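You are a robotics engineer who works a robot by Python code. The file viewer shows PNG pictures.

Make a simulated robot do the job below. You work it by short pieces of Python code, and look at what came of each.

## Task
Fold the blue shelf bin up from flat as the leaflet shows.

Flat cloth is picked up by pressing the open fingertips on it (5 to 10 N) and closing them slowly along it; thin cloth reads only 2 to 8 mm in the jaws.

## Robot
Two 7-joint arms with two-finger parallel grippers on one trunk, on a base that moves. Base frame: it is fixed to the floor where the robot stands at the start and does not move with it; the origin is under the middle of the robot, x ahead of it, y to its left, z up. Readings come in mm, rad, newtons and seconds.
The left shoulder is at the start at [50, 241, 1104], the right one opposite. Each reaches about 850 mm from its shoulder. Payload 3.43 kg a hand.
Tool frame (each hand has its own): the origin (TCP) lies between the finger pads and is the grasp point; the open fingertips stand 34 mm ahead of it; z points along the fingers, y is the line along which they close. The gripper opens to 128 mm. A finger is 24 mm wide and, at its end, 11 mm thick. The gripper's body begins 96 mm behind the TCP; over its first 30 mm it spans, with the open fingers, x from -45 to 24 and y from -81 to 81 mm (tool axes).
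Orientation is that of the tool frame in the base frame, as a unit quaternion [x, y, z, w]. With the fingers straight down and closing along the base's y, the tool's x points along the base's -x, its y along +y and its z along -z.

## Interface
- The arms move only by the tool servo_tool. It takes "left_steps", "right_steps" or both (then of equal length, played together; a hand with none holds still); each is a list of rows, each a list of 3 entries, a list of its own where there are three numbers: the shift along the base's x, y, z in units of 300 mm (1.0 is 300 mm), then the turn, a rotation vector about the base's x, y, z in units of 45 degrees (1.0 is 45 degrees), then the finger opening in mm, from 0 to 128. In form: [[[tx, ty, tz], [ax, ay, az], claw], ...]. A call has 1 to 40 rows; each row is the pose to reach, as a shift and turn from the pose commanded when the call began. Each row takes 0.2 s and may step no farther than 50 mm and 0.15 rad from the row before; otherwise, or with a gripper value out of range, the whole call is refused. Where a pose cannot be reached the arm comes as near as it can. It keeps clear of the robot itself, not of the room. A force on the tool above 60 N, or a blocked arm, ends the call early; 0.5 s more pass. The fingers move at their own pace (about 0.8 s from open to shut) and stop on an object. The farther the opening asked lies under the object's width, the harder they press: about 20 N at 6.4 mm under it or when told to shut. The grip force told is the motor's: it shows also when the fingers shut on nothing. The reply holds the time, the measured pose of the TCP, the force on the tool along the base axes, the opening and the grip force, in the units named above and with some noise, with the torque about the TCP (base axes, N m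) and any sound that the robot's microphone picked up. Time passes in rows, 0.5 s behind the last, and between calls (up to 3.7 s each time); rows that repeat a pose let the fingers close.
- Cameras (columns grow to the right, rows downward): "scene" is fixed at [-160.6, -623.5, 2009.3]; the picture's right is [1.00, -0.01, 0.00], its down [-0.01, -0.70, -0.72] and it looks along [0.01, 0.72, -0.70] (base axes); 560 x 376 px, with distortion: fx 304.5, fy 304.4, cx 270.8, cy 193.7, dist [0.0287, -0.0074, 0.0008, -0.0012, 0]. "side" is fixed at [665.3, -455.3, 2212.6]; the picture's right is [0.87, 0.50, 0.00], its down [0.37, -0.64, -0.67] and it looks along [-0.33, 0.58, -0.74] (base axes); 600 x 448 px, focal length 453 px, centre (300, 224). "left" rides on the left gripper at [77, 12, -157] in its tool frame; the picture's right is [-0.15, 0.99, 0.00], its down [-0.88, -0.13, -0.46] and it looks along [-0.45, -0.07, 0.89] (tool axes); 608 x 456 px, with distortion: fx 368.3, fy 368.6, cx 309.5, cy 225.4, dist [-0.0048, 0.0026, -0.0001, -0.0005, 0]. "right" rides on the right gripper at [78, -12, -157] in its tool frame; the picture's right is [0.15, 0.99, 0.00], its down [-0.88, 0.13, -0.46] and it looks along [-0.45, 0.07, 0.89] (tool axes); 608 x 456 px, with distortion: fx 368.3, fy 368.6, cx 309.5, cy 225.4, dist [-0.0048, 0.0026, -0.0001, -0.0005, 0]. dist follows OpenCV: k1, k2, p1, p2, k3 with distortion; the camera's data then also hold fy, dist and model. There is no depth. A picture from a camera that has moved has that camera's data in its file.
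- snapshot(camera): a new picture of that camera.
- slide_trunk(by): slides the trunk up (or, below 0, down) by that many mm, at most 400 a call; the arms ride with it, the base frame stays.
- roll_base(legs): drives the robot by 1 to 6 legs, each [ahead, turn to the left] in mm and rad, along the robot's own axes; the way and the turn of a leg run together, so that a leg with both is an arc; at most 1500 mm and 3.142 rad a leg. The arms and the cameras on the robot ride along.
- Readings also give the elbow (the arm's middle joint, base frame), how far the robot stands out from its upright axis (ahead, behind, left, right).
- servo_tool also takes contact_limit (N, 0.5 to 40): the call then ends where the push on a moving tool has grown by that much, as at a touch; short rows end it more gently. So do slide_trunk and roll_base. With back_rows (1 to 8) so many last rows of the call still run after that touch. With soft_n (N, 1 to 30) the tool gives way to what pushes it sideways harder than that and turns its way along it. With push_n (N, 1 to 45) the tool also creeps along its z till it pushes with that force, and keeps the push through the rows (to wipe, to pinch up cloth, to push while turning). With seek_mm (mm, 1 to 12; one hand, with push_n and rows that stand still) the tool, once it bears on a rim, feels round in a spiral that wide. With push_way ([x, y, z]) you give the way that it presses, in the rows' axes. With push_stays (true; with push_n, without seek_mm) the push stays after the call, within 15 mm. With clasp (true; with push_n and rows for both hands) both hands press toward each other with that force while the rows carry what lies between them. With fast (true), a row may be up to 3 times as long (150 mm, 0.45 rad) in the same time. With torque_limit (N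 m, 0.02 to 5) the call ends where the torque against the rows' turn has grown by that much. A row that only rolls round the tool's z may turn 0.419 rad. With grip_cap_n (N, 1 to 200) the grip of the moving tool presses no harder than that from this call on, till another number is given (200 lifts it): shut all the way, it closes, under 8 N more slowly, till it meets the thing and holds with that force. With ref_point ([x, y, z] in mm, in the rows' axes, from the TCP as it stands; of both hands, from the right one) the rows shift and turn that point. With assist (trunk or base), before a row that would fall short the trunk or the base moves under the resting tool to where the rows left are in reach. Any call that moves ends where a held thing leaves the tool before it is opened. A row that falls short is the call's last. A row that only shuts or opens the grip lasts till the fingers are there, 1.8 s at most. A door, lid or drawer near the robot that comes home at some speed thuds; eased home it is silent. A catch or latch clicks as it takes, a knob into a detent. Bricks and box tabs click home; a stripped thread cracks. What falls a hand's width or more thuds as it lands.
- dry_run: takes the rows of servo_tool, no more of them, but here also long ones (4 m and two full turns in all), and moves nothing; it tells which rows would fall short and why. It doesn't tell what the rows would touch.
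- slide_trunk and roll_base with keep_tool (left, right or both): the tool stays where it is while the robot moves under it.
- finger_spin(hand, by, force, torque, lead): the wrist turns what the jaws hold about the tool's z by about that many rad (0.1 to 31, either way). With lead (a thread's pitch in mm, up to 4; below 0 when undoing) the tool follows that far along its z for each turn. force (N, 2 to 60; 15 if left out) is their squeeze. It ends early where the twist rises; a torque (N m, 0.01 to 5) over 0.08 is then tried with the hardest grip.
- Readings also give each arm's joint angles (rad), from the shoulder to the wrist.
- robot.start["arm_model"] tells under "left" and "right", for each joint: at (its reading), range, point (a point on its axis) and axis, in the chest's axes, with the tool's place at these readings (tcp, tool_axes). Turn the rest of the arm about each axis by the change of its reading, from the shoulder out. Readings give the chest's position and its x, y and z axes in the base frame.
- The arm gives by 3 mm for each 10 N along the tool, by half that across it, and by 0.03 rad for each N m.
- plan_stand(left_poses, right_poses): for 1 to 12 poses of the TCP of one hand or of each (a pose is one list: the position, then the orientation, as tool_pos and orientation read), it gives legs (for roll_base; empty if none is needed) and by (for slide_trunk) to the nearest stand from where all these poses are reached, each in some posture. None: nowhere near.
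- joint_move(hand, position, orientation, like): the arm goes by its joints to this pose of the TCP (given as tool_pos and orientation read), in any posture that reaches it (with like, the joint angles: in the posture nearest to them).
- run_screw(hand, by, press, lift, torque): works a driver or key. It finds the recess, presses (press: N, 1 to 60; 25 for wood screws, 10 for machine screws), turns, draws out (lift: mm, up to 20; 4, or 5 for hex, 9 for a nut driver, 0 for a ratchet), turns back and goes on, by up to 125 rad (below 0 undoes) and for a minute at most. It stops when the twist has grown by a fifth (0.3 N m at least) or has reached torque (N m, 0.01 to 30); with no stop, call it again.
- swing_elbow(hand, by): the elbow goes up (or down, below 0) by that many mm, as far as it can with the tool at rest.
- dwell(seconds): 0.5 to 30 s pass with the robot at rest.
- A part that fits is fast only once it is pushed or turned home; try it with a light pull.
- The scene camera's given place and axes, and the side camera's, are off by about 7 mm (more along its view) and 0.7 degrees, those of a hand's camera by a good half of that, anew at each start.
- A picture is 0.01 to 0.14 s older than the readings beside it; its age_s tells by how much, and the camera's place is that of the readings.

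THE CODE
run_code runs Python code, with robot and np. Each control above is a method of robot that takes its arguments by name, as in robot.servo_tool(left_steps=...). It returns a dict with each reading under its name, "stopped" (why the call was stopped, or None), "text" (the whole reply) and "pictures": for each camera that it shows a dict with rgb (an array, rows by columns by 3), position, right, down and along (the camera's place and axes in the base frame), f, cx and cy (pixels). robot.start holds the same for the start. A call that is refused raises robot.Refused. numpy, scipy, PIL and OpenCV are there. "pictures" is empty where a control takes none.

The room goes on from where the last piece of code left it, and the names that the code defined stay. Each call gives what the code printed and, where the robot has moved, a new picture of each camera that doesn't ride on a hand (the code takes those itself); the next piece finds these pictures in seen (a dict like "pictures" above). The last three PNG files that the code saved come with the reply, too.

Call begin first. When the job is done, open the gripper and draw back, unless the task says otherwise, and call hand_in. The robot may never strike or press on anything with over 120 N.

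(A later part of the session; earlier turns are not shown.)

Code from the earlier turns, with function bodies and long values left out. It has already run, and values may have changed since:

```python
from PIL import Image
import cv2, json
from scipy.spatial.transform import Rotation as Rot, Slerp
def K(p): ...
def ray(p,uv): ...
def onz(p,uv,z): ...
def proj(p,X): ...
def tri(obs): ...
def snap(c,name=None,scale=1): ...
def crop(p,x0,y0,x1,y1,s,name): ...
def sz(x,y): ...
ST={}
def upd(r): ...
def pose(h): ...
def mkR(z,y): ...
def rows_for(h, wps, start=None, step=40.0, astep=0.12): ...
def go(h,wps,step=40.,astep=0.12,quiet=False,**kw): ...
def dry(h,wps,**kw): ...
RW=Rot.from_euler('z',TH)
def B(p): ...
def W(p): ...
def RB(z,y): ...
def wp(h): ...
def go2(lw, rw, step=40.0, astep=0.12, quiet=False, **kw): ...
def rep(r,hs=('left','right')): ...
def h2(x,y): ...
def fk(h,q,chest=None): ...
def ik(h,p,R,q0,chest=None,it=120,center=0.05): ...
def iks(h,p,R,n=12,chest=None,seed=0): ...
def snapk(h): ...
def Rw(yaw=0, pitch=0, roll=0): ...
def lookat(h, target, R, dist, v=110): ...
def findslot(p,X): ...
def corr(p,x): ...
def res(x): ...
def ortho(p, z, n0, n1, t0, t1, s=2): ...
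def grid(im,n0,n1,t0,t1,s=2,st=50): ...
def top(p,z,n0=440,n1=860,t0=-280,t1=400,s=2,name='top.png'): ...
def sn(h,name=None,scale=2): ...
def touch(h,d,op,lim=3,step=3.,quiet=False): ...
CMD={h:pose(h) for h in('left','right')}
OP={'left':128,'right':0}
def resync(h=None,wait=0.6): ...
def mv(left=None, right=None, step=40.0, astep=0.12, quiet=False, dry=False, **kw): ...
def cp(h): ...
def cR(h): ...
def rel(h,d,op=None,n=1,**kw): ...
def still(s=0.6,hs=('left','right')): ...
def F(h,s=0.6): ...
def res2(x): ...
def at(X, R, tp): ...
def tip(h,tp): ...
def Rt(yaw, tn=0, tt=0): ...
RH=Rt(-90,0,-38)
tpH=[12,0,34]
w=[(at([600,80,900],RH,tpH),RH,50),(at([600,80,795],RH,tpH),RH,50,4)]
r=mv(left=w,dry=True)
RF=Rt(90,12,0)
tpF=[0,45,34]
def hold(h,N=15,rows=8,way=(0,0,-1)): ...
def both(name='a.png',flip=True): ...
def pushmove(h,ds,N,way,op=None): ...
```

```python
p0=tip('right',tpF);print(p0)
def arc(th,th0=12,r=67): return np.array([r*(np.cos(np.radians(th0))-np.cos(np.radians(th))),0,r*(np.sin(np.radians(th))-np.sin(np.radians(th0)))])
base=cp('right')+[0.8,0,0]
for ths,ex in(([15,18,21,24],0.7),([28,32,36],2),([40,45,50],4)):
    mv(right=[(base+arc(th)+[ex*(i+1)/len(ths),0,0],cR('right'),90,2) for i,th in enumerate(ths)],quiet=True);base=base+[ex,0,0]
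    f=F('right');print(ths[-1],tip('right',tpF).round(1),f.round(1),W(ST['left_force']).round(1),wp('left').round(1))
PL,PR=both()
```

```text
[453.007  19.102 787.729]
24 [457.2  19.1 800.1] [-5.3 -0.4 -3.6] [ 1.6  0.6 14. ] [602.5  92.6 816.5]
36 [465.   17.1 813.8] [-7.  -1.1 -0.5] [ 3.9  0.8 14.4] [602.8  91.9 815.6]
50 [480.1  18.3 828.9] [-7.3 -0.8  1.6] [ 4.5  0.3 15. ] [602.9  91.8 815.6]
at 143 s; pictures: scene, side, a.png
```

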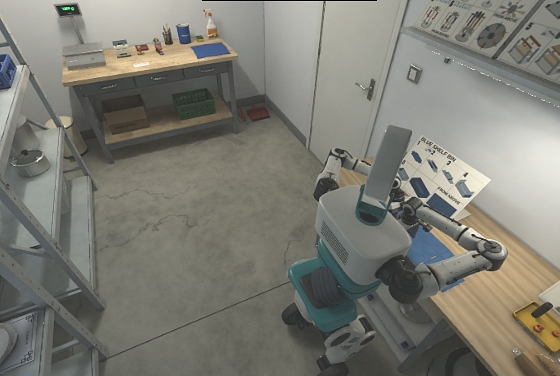

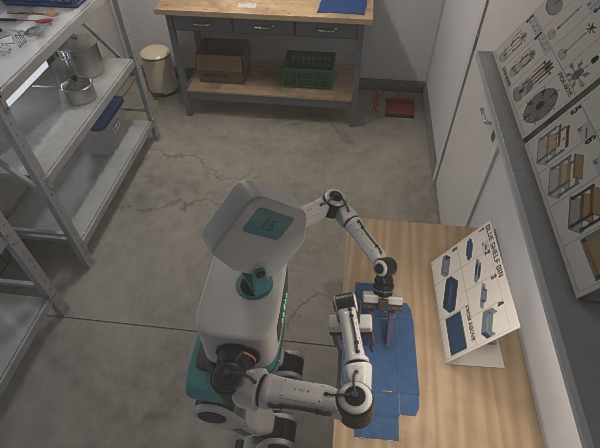

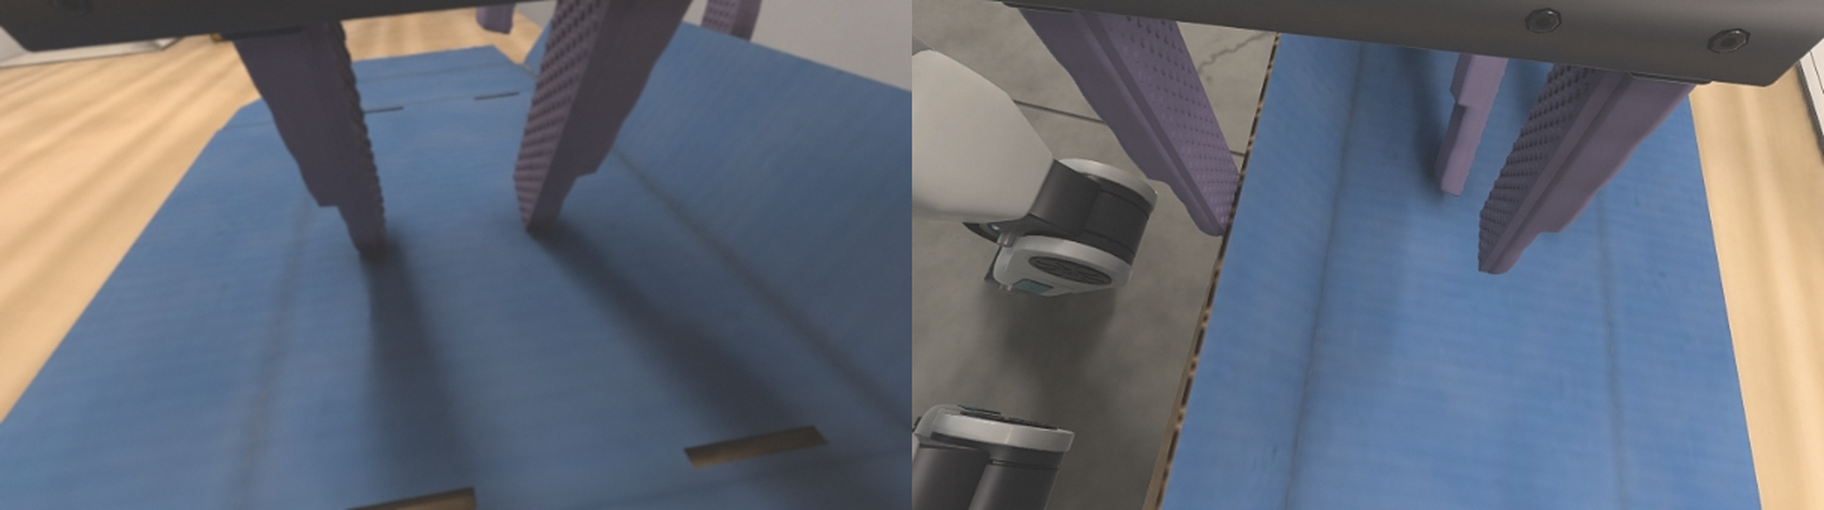

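```python
HN=519.;HZ=783.
def wallpt(th,r,hn,sg=1,off=2.5):
    # sg=+1: near wall (flat toward -n); point on the outer face
    a=np.radians(th);return np.array([hn+sg*(-r*np.cos(a)-off*np.sin(a)),0,HZ+r*np.sin(a)-off*np.cos(a)])
for ths in([56,62,68,74,80],[86,92,98],[104,110,116]):
    mv(right=[(at(wallpt(th,58,HN)+[0,20,0],RF,tpF),RF,90,2) for th in ths],quiet=True)
    f=F('right');print(ths[-1],tip('right',tpF).round(1),f.round(1),W(ST['left_force']).round(1),wp('left').round(1))
PL,PR=both('a.png')
for th in(108,100,92,84,76,68):
    mv(right=[(at(wallpt(th,58,HN)+[0,20,0],RF,tpF),RF,90,2)],quiet=True)
    f=F('right');print(th,tip('right',tpF).round(1),f.round(1),ST['right_opening'])
PL,PR=both('b.png')
```

```text
80 [505.   19.5 840.4] [-3.7 -0.3 -2.8] [ 3.3  1.1 14.8] [602.9  91.8 815.5]
98 [522.5  19.  842.8] [-3.3  1.   1.9] [ 4.6  1.2 15.5] [602.9  91.8 815.6]
116 [542.1  20.9 839. ] [-3.6 -0.4  4.3] [ 4.2  0.9 15.8] [602.9  91.8 815.6]
108 [534.3  19.4 840.4] [-3.1  1.5  0.9] 90.7
100 [527.9  20.3 841.5] [-2.2  0.3  0.7] 90.8
92 [519.2  21.  842. ] [-1.1 -0.8 -1. ] 90.9
84 [511.   22.3 842.3] [ 0.2 -0.3  0.6] 90.5
76 [503.2  21.6 840.6] [-1.1 -0.6  0.1] 90.5
68 [495.7  22.3 838.7] [ 0.1 -0.8  0.3] 90.4
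at 158 s; pictures: scene, side, a.png, b.png
```

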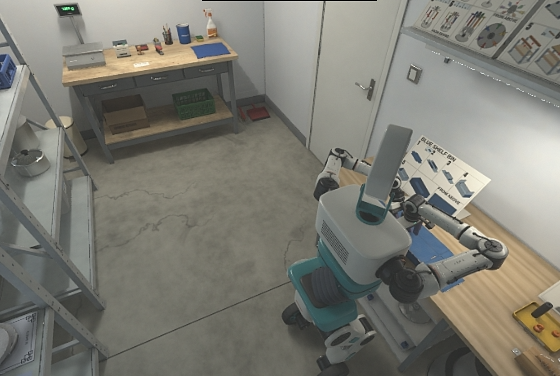

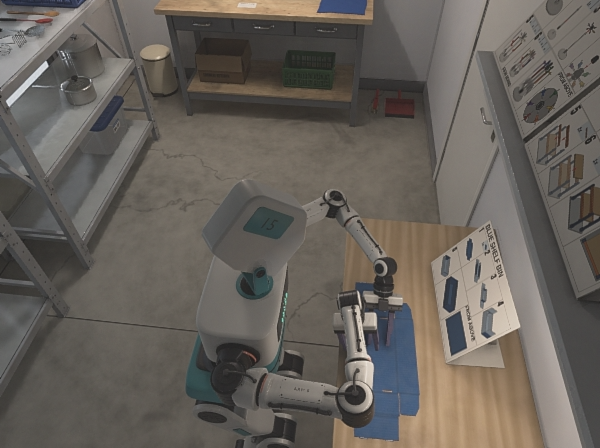

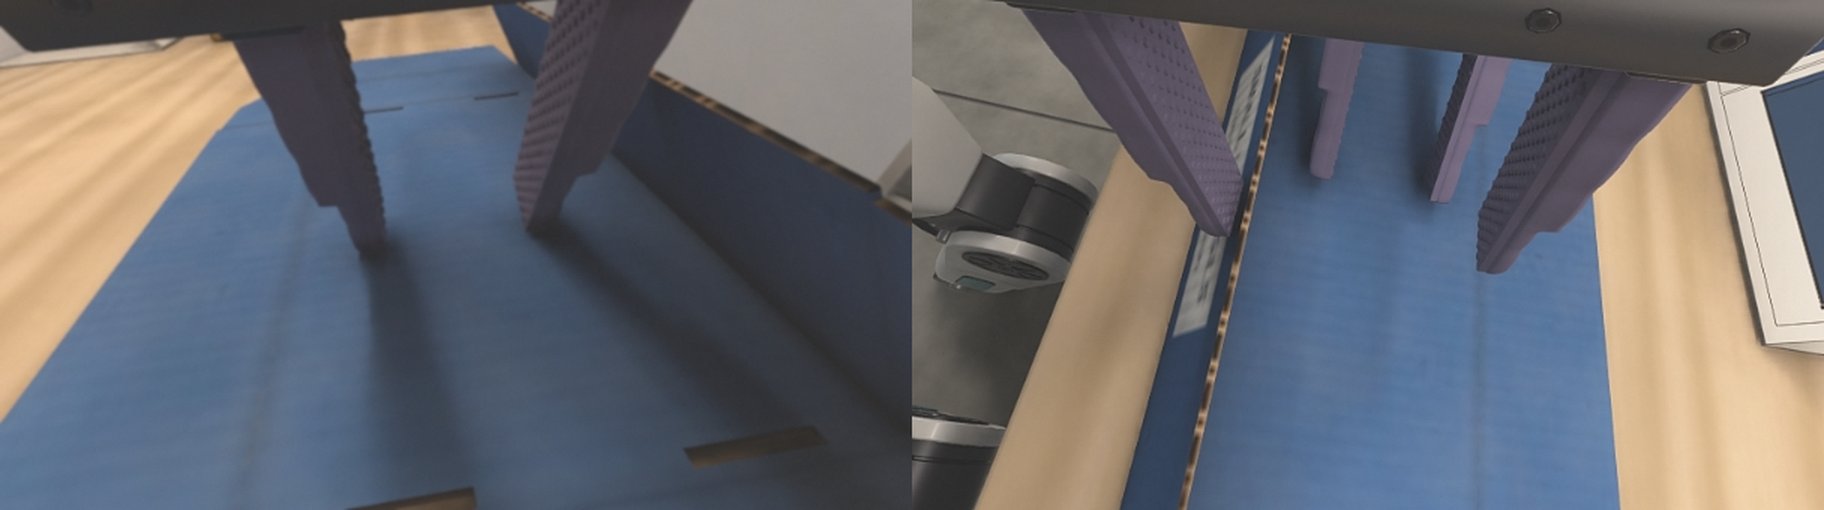

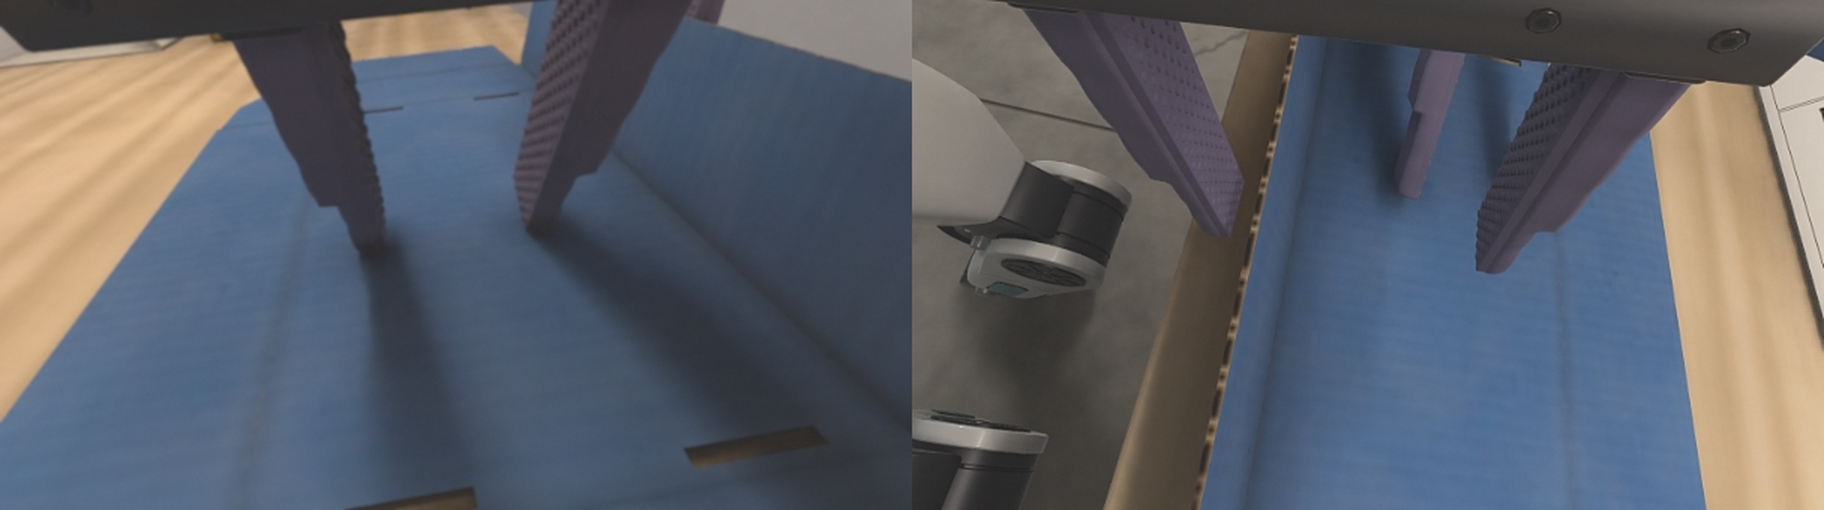

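```python
BOX=dict(n=589.,t=47.,yaw=0.,wN=80,wF=0,eNR=0,eNL=0,eFR=0,eFL=0,R=0,L=0,R1=0,R2=0,L1=0,L2=0)
HW=70.5;HL=137.5;WH=67.;WL=134.5;ZM=781.9
def b2w(P,b=None):
    b=b or BOX;return Rot.from_euler('z',b['yaw'],degrees=True).apply(np.array(P,float))+[b['n'],b['t'],ZM]
def panels(b=None):
    b=b or BOX;out={};rad=np.radians
    out['base']=[[-HW,-HL,0],[HW,-HL,0],[HW,HL,0],[-HW,HL,0]]
    for k,sn_ in(('N',-1),('F',1)):
        a=rad(b['w'+k]);up=np.array([sn_*np.cos(a),0,np.sin(a)]);inn=np.array([-sn_*np.sin(a),0,np.cos(a)]);o=np.array([sn_*HW,0,0]);T=np.array([0,1.,0])
        out['w'+k]=[o-T*WL,o+T*WL,o+T*WL+up*WH,o-T*WL+up*WH]
        for e,st in(('R',-1),('L',1)):
            c=rad(b['e'+k+e]);d=st*T*np.cos(c)+inn*np.sin(c);oo=o+st*T*WL
            out['e'+k+e]=[oo+up*y+d*x for x,y in((0,3),(62,3),(65.5,7),(65.5,47),(43,62),(0,65))]
    for e,st in(('R',-1),('L',1)):
        o=np.array([0,st*HL,0.]);a=0;N=np.array([1.,0,0])
        for key,ln,w0,w1 in((e,67,72,72),(e+'1',7,68,68),(e+'2',66,68,65)):
            a+=rad(b[key]);d=np.array([0,st*np.cos(a),np.sin(a)]);out[key]=[o-N*w0,o+N*w0,o+d*ln+N*w1,o+d*ln-N*w1];o=o+d*ln
        for sv in(-1,1): out['slot'+e+str(sv)]=[[sv*23,st*128.5,1.5],[sv*52,st*128.5,1.5],[sv*52,st*133,1.5],[sv*23,st*133,1.5]]
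    return {k:b2w(v,b) for k,v in out.items()}
def overlay(p,b=None,s=2,flip=True,rows=340):
    im=cv2.resize(p['rgb'],None,fx=s,fy=s,interpolation=cv2.INTER_CUBIC)
    for k,v in panels(b).items():
        for i in range(len(v)):
            seg=B(np.linspace(v[i],v[(i+1)%len(v)],25));ok=((seg-p['position'])@p['along'])>30
            if ok.sum()<2: continue
            uv=(proj(p,seg[ok])+0.5)*s-0.5;uv=uv[(np.abs(uv)<4000).all(1)]
            if len(uv)>1: cv2.polylines(im,[np.round(uv*8).astype(np.int32)],False,(255,255,0),1,cv2.LINE_AA,3)
    im=im[:int(rows*s)]
    return im[::-1,::-1] if flip else im
def sv(im,name): Image.fromarray(np.ascontiguousarray(im)).save(name)
sv(np.vstack([overlay(PL),overlay(PR)]),'a.png')
```

```text
at 158 s; pictures: a.png
```

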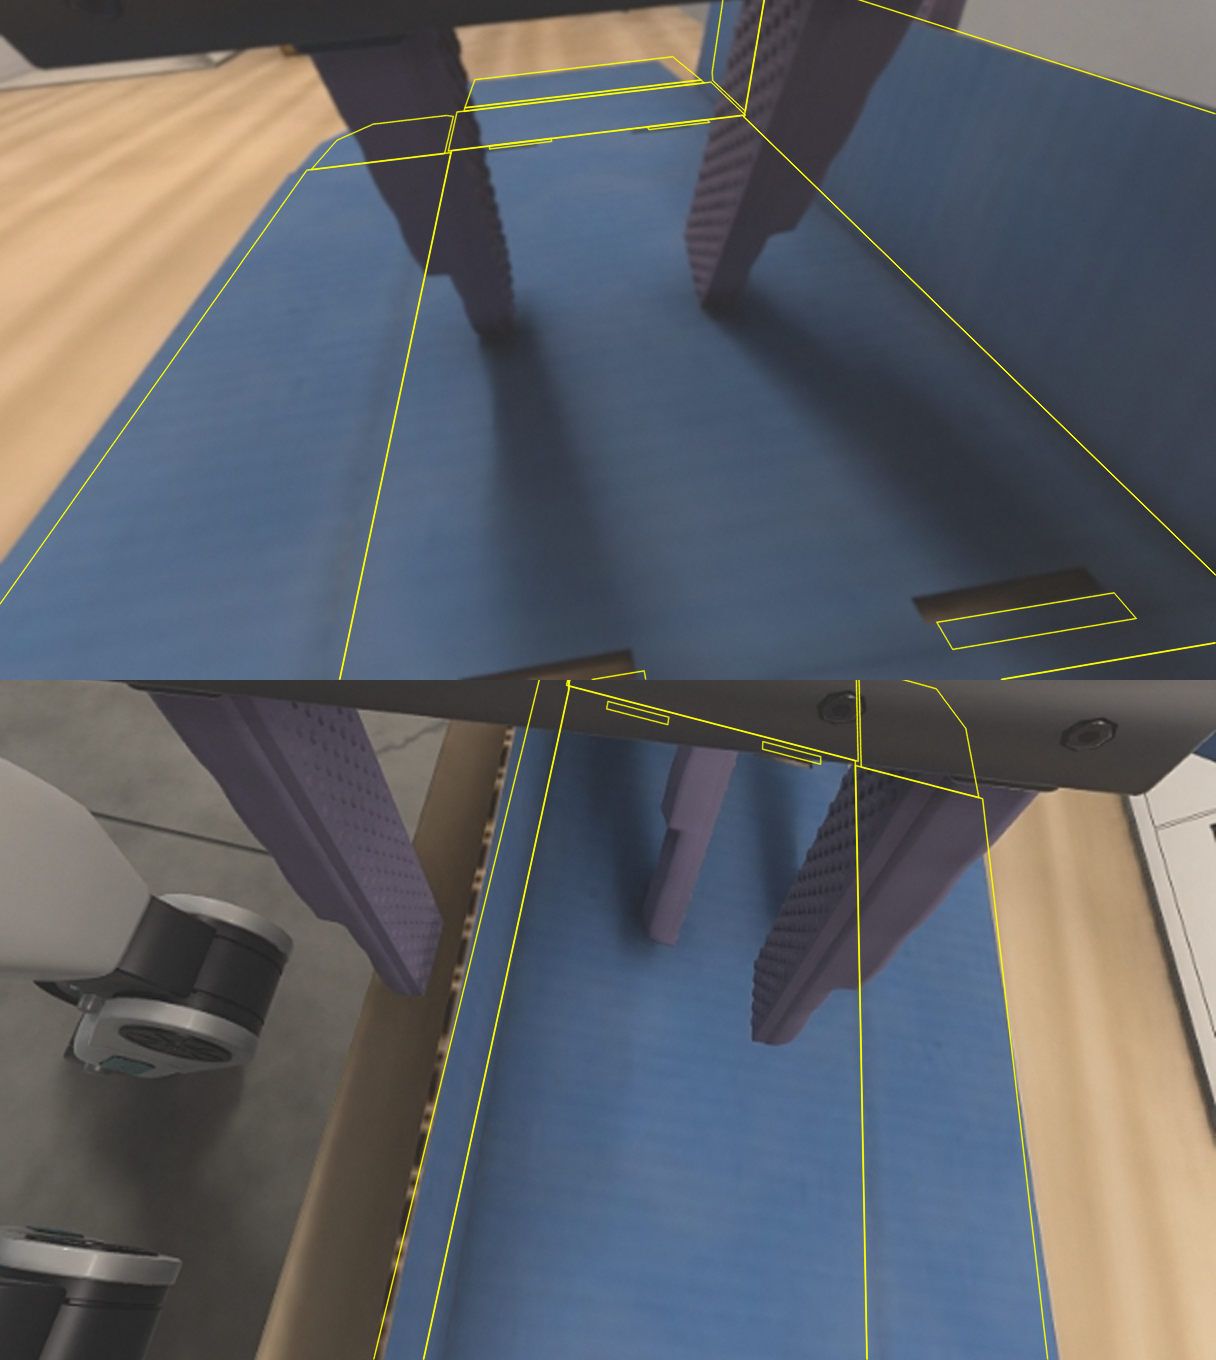

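```python
robot.dwell(seconds=10);PR2=sn('right')
sv(cv2.resize(np.hstack([PR['rgb'][:340,300:480],PR2['rgb'][:340,300:480]]),None,fx=2.5,fy=2.5,interpolation=cv2.INTER_CUBIC),'a.png')
resync()
mv(left=[(at([603,81,792],RH,tpH),RH,50,2),(at([622,81,792],RH,tpH),RH,30,4),(at([622,81,784],RH,tpH),RH,30,3)])
hold('left',18);still()
PL,PR=both('b.png')
```

```text
t=170.7 stopped=None
 left: p=[619.2  93.8 817.7] z=[-0.01 -0.61 -0.79] y=[ 1.   -0.   -0.01] F=[-3.5  2.5 12.4] T=[-0.06  0.03  0.02] op=29.1 g=0.0
t=172.5 stopped=None
 left: p=[619.1  93.9 817.5] z=[-0.01 -0.61 -0.79] y=[ 1.   -0.01 -0.01] F=[-4.6  4.  18.3] T=[-0.09  0.03 -0.02] op=29.1 g=0.0
t=173.1 stopped=None
 left: p=[619.2  93.8 817.5] z=[-0.01 -0.61 -0.79] y=[ 1.   -0.01 -0.01] F=[-4.1  3.6 17.5] T=[-0.12  0.04  0.01] op=29.1 g=0.0
 right: p=[532.   22.2 881.8] z=[ 0.21 -0.   -0.98] y=[-0.98  0.01 -0.21] F=[-0.1  0.1  0.4] T=[-0.02  0.01  0.01] op=90.4 g=0.0
at 173 s; pictures: scene, side, a.png, b.png
```

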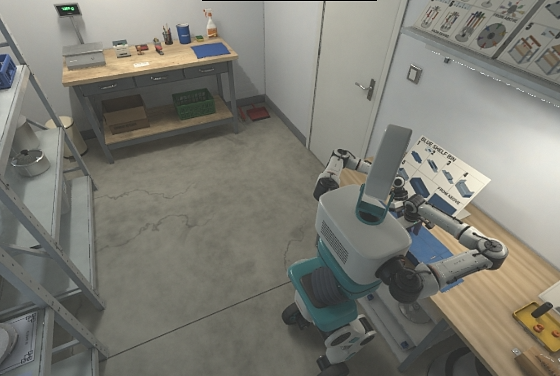

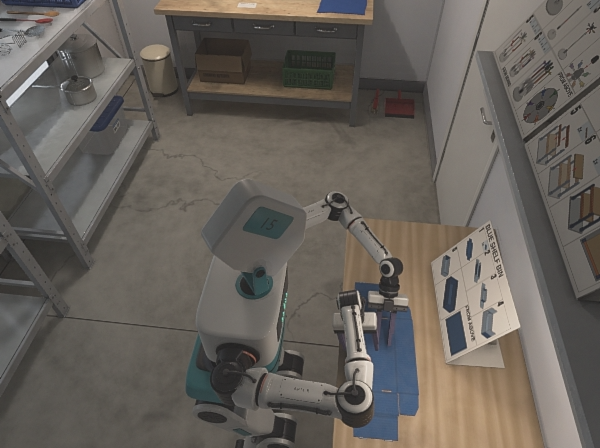

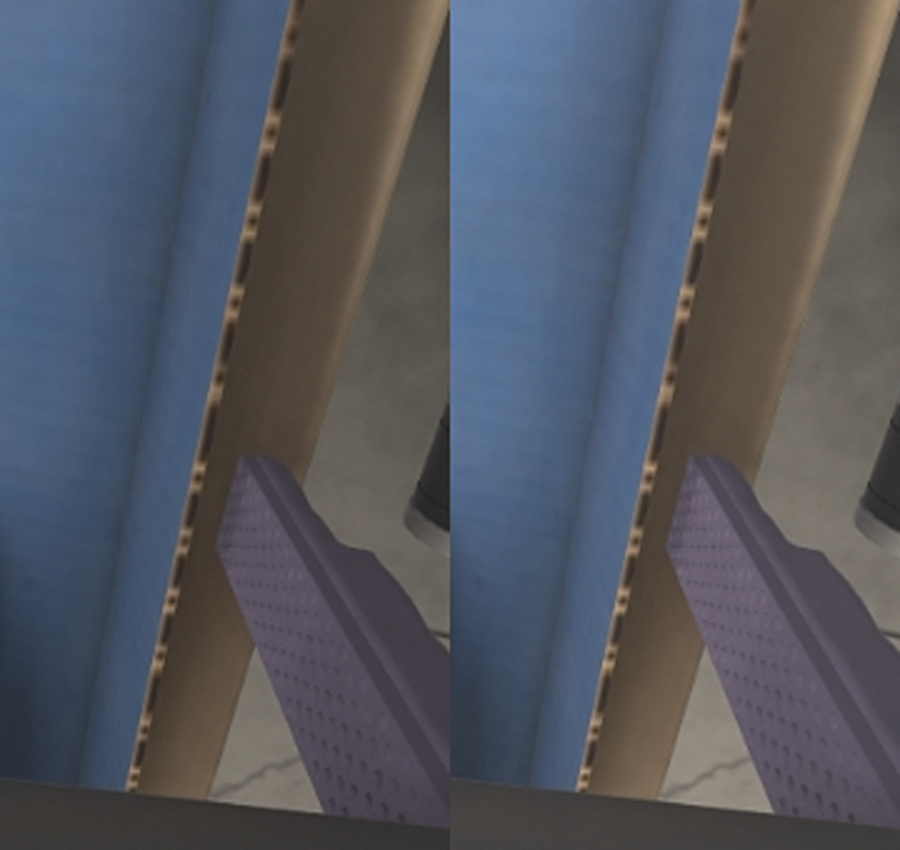

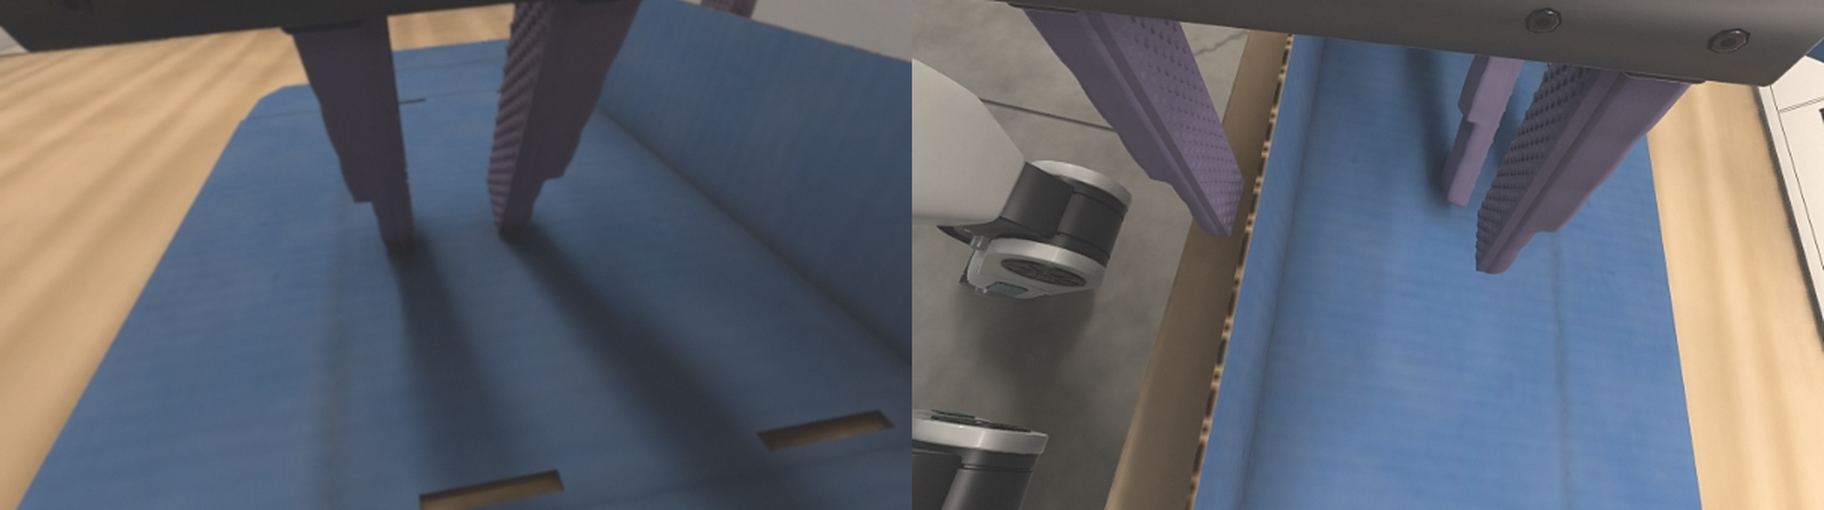

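```python
HN=521.
mv(right=[(at(wallpt(th,56,HN)+[0,20,0],RF,tpF),RF,90,2) for th in(70,78,86,94,102,110,116,122,127,132)],quiet=True)
f=F('right');print(tip('right',tpF).round(1),f.round(1),W(ST['left_force']).round(1),wp('left').round(1))
PL,PR=both('a.png')
mv(right=[(at(wallpt(th,57,HN)+[0,20,0],RF,tpF),RF,90,2) for th in(124,114,104,94,84,76)],quiet=True);still()
PL,PR=sn('left'),sn('right')
BOX.update(n=591.5,yaw=0.7,t=46,wN=90)
sv(np.vstack([overlay(PL),overlay(PR)]),'b.png')
```

```text
[556.1  18.1 825.9] [-4.   0.3  2.8] [-3.2  4.9 18.5] [620.1  93.2 815.9]
t=181.5 stopped=None
 left: p=[620.2  93.1 815.9] z=[-0.   -0.61 -0.79] y=[ 1. -0. -0.] F=[-3.5  3.6 18.6] T=[-0.05  0.03  0.06] op=29.3 g=0.1
 right: p=[542.2  17.8 877.9] z=[ 0.22  0.   -0.98] y=[-0.98  0.   -0.22] F=[-0.2  0.6 -0.5] T=[ 0.02  0.01 -0.02] op=90.5 g=0.1
at 181 s; pictures: scene, side, a.png, b.png
```

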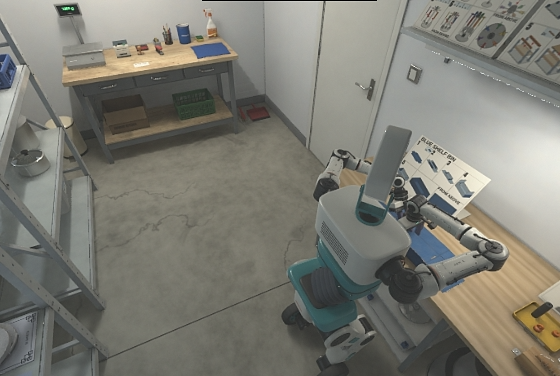

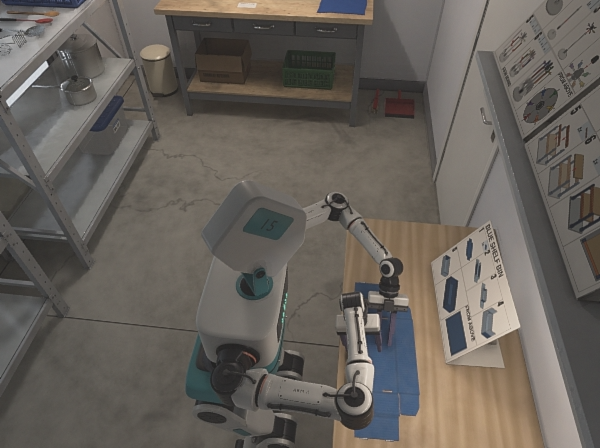

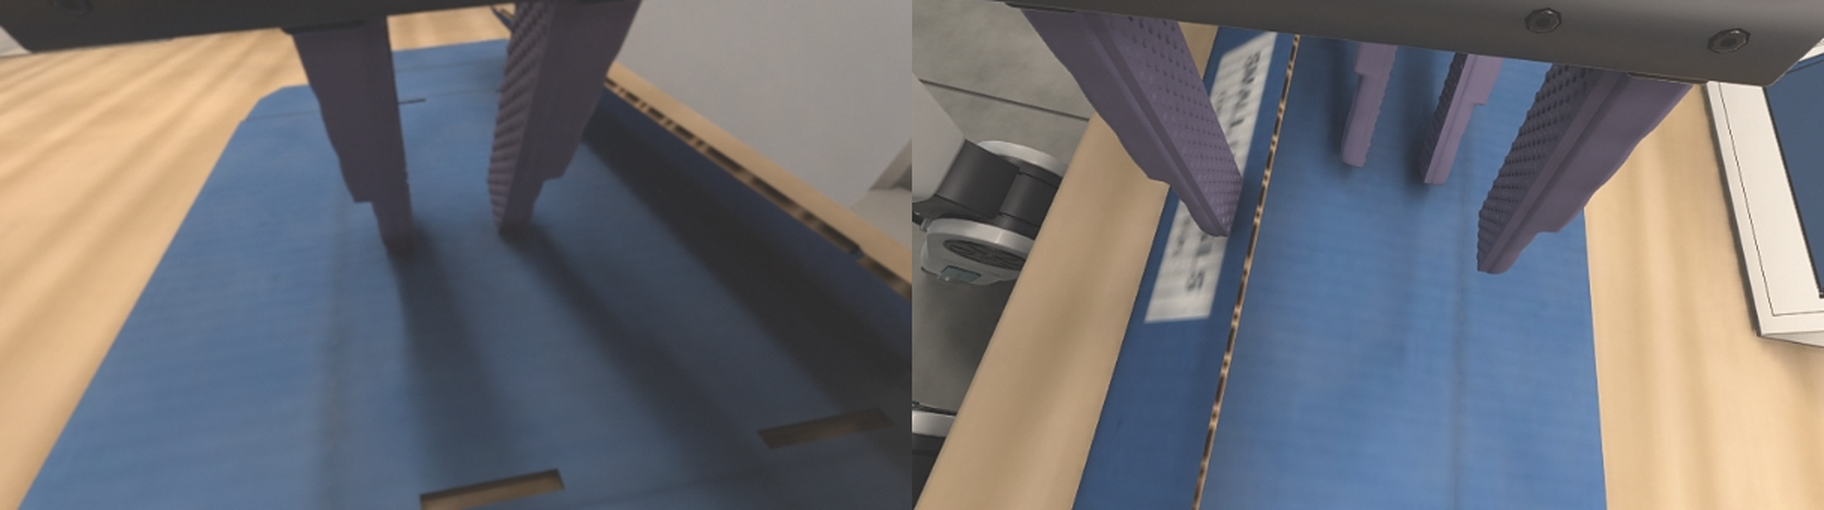

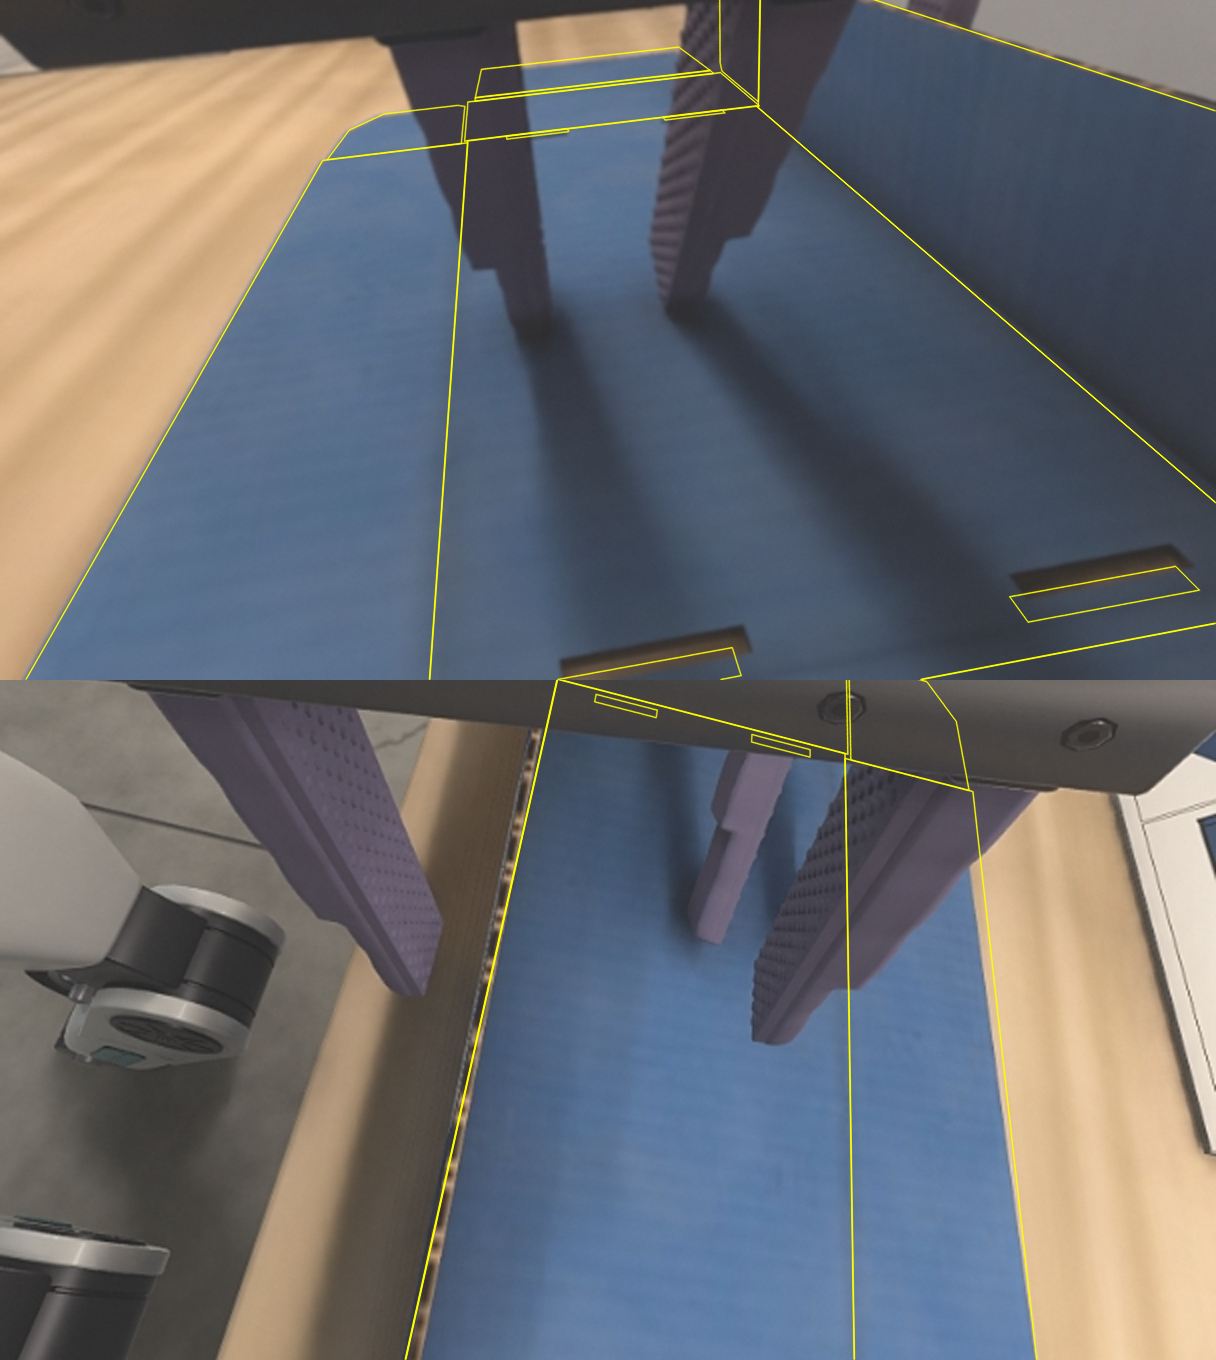

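```python
BOX.update(t=43.5)
RG=Rt(90,-2.3,0);tpG=[0,-64,34]
mv(right=[(cp('right')+[0,0,40],RF,90),(at([738,15,880],RG,tpG),RG,128)],quiet=True)
resync('left')
mv(left=[(at([620,81,793],RH,tpH),RH,30,3),(at([605,81,793],RH,tpH),RH,50,4),(at([605,81,786],RH,tpH),RH,50,3)],quiet=True)
hold('left',24)
mv(right=[(at([738,15,790],RG,tpG),RG,128,5)],quiet=True)
rel('right',[0,0,-14],step=2,contact_limit=2.5);still();print(tip('right',tpG))
PL,PR=both('a.png')
```

```text
t=187.6 stopped=None
 left: p=[603.3  92.6 816.8] z=[-0.01 -0.62 -0.79] y=[ 1.   -0.01 -0.  ] F=[-3.7  6.1 21.9] T=[-0.05 -0.07 -0.03] op=49.2 g=0.0
t=190.9 stopped=stopped in row 7 (right hand): the force on the tool changed by as much as was asked; the commanded pose now lies on the row's line, as far along as the tool got
 right: p=[676.4  13.  817.8] z=[-0.04  0.   -1.  ] y=[-1.    0.    0.04] F=[ 0.9 -0.3 -0.7] T=[-0.04  0.02 -0.04] op=128.1 g=0.0
  | stopped in row 7 (right hand): the force on the tool changed by as much as was asked; the commanded pose now lies on the row's line, as far along as the tool got
t=191.5 stopped=None
 left: p=[603.2  92.5 816.8] z=[-0.01 -0.62 -0.79] y=[ 1.   -0.01 -0.  ] F=[-4.7  4.7 24.2] T=[-0.1   0.04 -0.06] op=49.2 g=0.0
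 right: p=[676.3  13.  817.8] z=[-0.04  0.   -1.  ] y=[-1.    0.    0.04] F=[-0.6  0.1 -0.9] T=[-0.02  0.01  0.01] op=128.1 g=0.0
[738.916  12.88  781.377]
at 191 s; pictures: scene, side, a.png
```

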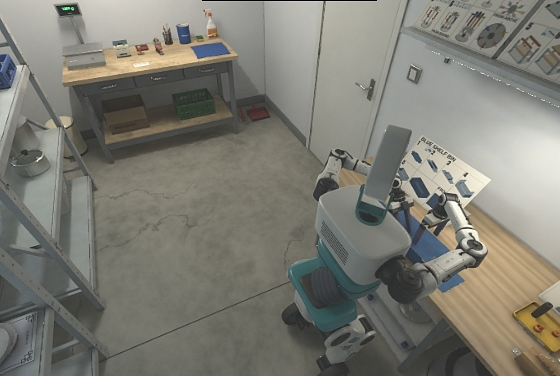

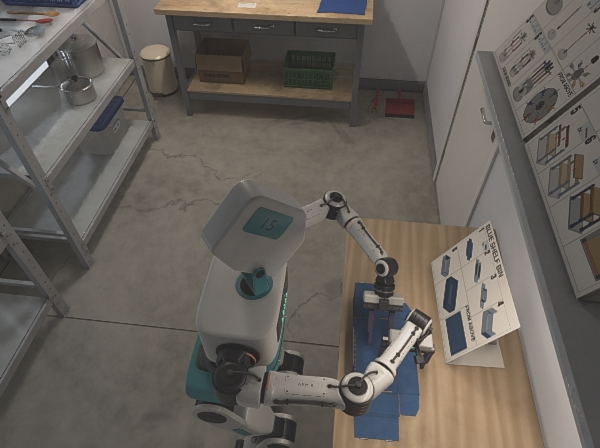

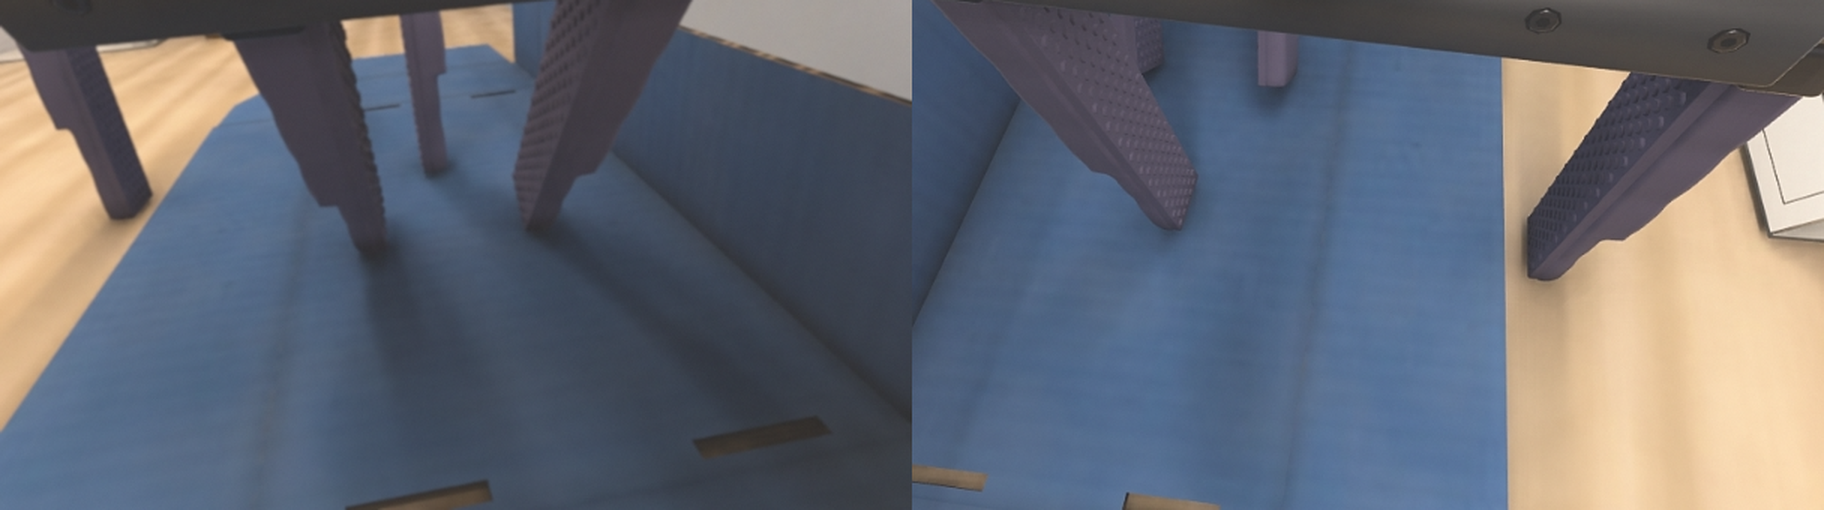

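```python
rel('right',[-7,0,-0.7],n=3);print(tip('right',tpG))
pushmove('right',[[0,0,0]]*7,8,[-1,0,0]);print(tip('right',tpG))
PL,PR=both('a.png')
```

```text
t=192.5 stopped=None
 right: p=[668.1  13.7 815.9] z=[-0.03  0.   -1.  ] y=[-1.    0.    0.03] F=[ 1.2 -0.2  1.7] T=[-0.01 -0.18 -0.03] op=128.1 g=0.1
[730.981  13.472 779.825]
t=194.0 stopped=None
 right: p=[666.3  13.1 816.9] z=[-0.03  0.   -1.  ] y=[-1.    0.    0.03] F=[ 7.8  0.7 -1.4] T=[ 0.04 -0.27  0.1 ] op=128.1 g=0.2
[729.337  13.039 781.105]
at 194 s; pictures: scene, side, a.png
```

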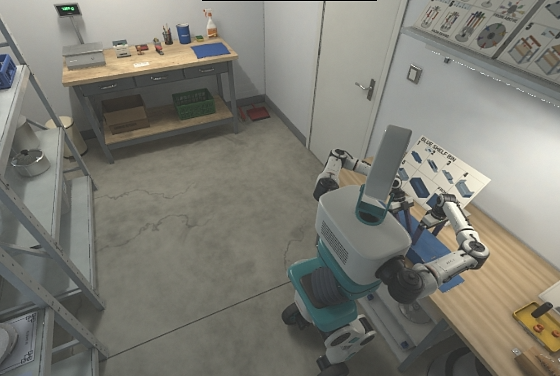

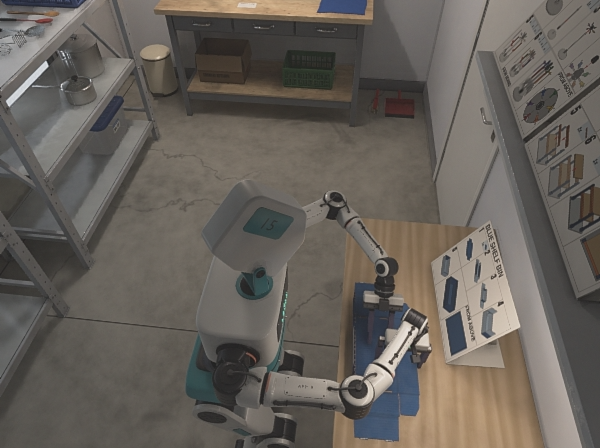

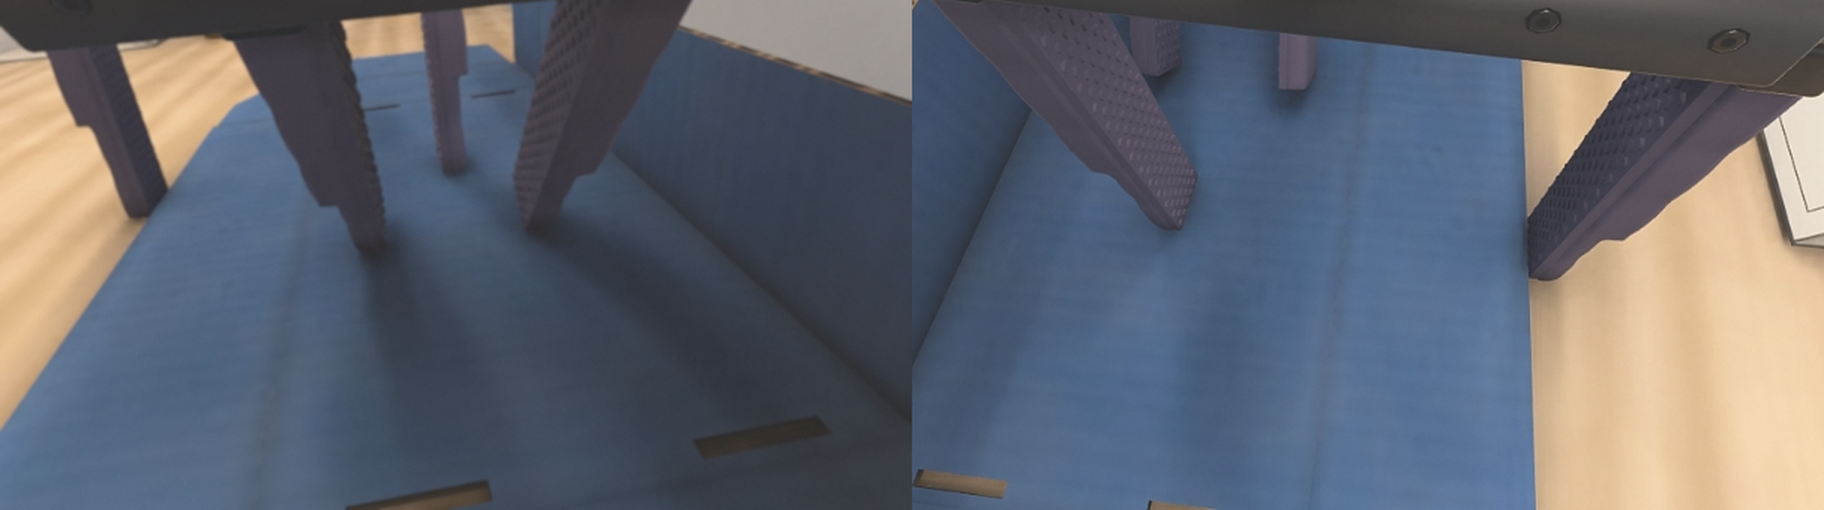

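```python
ds=[arc(th,0)*[-1,1,1] for th in np.linspace(1.5,28,14)]
pushmove('right',ds,8,[-1,0,0]);still();print(tip('right',tpG))
PL,PR=both('a.png')
```

```text
t=197.3 stopped=None
 right: p=[640.7  13.1 847.8] z=[-0.04  0.   -1.  ] y=[-1.    0.    0.04] F=[-0.2  0.2 -0.8] T=[-0.01  0.02 -0.02] op=128.1 g=0.0
t=197.9 stopped=None
 left: p=[603.1  92.2 816.8] z=[-0.01 -0.62 -0.79] y=[ 1.   -0.01 -0.  ] F=[-5.5  5.4 22.8] T=[-0.11  0.   -0.13] op=49.2 g=0.0
 right: p=[640.8  12.9 847.8] z=[-0.04  0.   -1.  ] y=[-1.    0.    0.04] F=[-0.1 -0.1 -0.4] T=[0.   0.01 0.  ] op=128.1 g=0.0
[703.561  12.744 811.551]
at 198 s; pictures: scene, side, a.png
```

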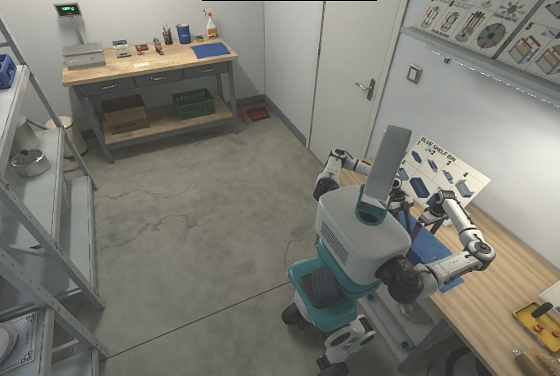

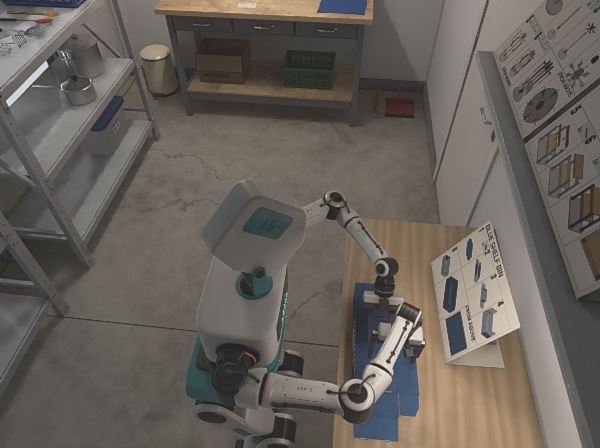

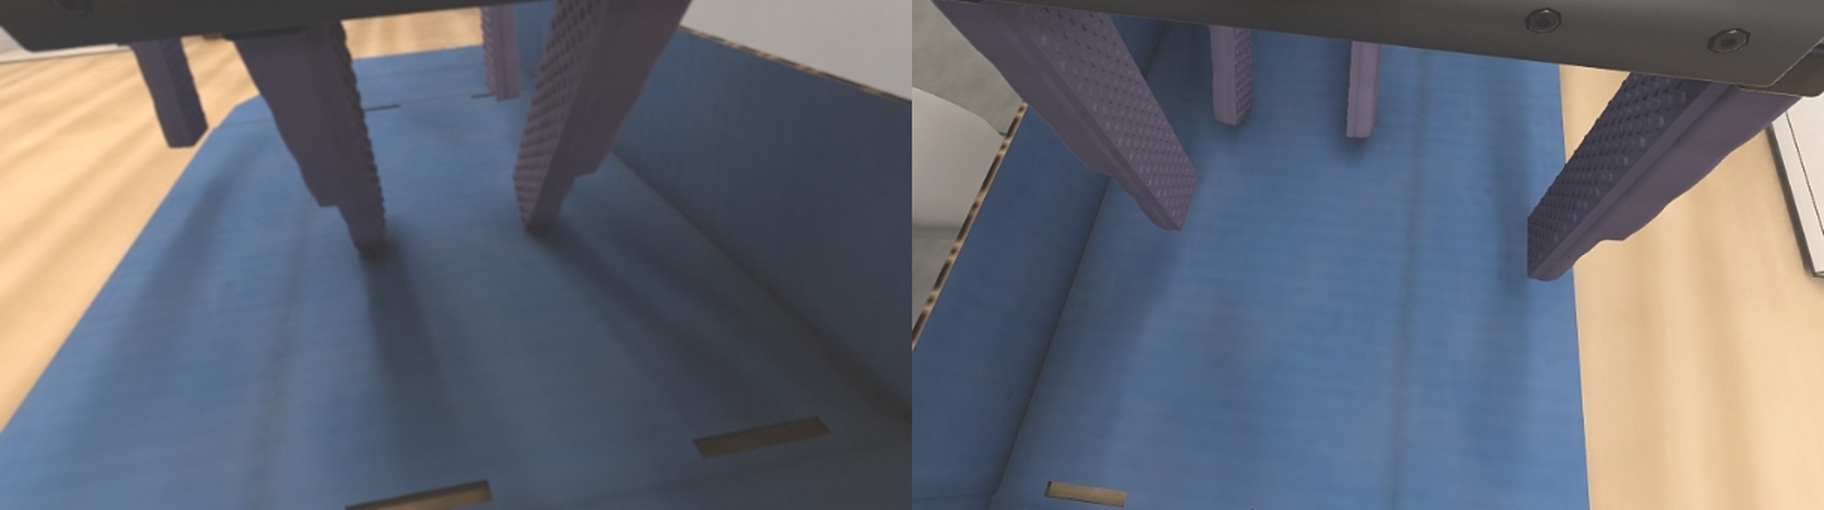

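```python
mv(right=[(at([738,27,812],RG,tpG),RG,128),(at([738,27,786],RG,tpG),RG,128,3)],quiet=True)
hold('left',29,rows=5)
rel('right',[0,0,-10],step=2,contact_limit=2.5,quiet=True);resync('right');print(tip('right',tpG))
rel('right',[-7,0,-1.2],n=3);print(tip('right',tpG))
pushmove('right',[[0,0,0]]*7,14,[-1,0,0]);still();print(tip('right',tpG))
ds=[arc(th,0)*[-1,1,1] for th in np.linspace(3,30,10)]
pushmove('right',ds,14,[-1,0,0]);still();print(tip('right',tpG))
PL,PR=both('a.png')
```

```text
t=201.0 stopped=None
 left: p=[603.1  92.2 816.7] z=[-0.01 -0.62 -0.78] y=[ 1.   -0.01 -0.  ] F=[-6.7  6.7 28.6] T=[-0.13  0.06 -0.08] op=49.2 g=0.0
t=202.3 stopped=stopped in row 4 (right hand): the force on the tool changed by as much as was asked; the commanded pose now lies on the row's line, as far along as the tool got
 right: p=[676.   26.8 816.6] z=[-0.04 -0.   -1.  ] y=[-1.   -0.01  0.04] F=[-0.2  0.4 -0.6] T=[0. 0. 0.] op=128.1 g=0.0
  | stopped in row 4 (right hand): the force on the tool changed by as much as was asked; the commanded pose now lies on the row's line, as far along as the tool got
[738.383  27.234 780.037]
t=204.0 stopped=None
 right: p=[668.7  27.6 818. ] z=[-0.04 -0.   -1.  ] y=[-1.   -0.01  0.04] F=[-0.6  0.5  0.6] T=[ 0.02 -0.02  0.03] op=128.1 g=0.0
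[731.273  27.962 781.437]
t=205.6 stopped=None
 right: p=[665.6  27.6 816.2] z=[-0.02  0.   -1.  ] y=[-1.   -0.01  0.02] F=[13.8  0.4 -1.1] T=[ 0.02 -0.45  0.16] op=128.2 g=0.6
t=206.2 stopped=None
 left: p=[603.1  91.4 816.6] z=[-0.01 -0.62 -0.78] y=[ 1.   -0.01 -0.  ] F=[-8.2  6.  30.3] T=[-0.17  0.08 -0.22] op=49.2 g=0.1
 right: p=[665.4  27.4 816.3] z=[-0.02  0.   -1.  ] y=[-1.   -0.01  0.02] F=[13.9  2.  -0.2] T=[ 0.03 -0.44  0.14] op=128.2 g=0.4
[728.869  27.887 781.243]
t=208.7 stopped=None
 right: p=[629.5  28.3 849.6] z=[-0.04  0.   -1.  ] y=[-1.   -0.    0.04] F=[-0.2  0.4  0.4] T=[ 0.   -0.02 -0.02] op=128.1 g=0.0
t=209.3 stopped=None
 left: p=[603.1  91.2 816.6] z=[-0.01 -0.62 -0.78] y=[ 1.   -0.01 -0.  ] F=[-6.2  4.5 29. ] T=[-0.17  0.09 -0.2 ] op=49.2 g=0.1
 right: p=[629.7  28.  849.7] z=[-0.04 -0.   -1.  ] y=[-1.   -0.    0.04] F=[-0.5  0.1 -0.2] T=[ 0.01 -0.    0.02] op=128.1 g=0.1
[692.303  28.128 813.136]
at 209 s; pictures: scene, side, a.png
```

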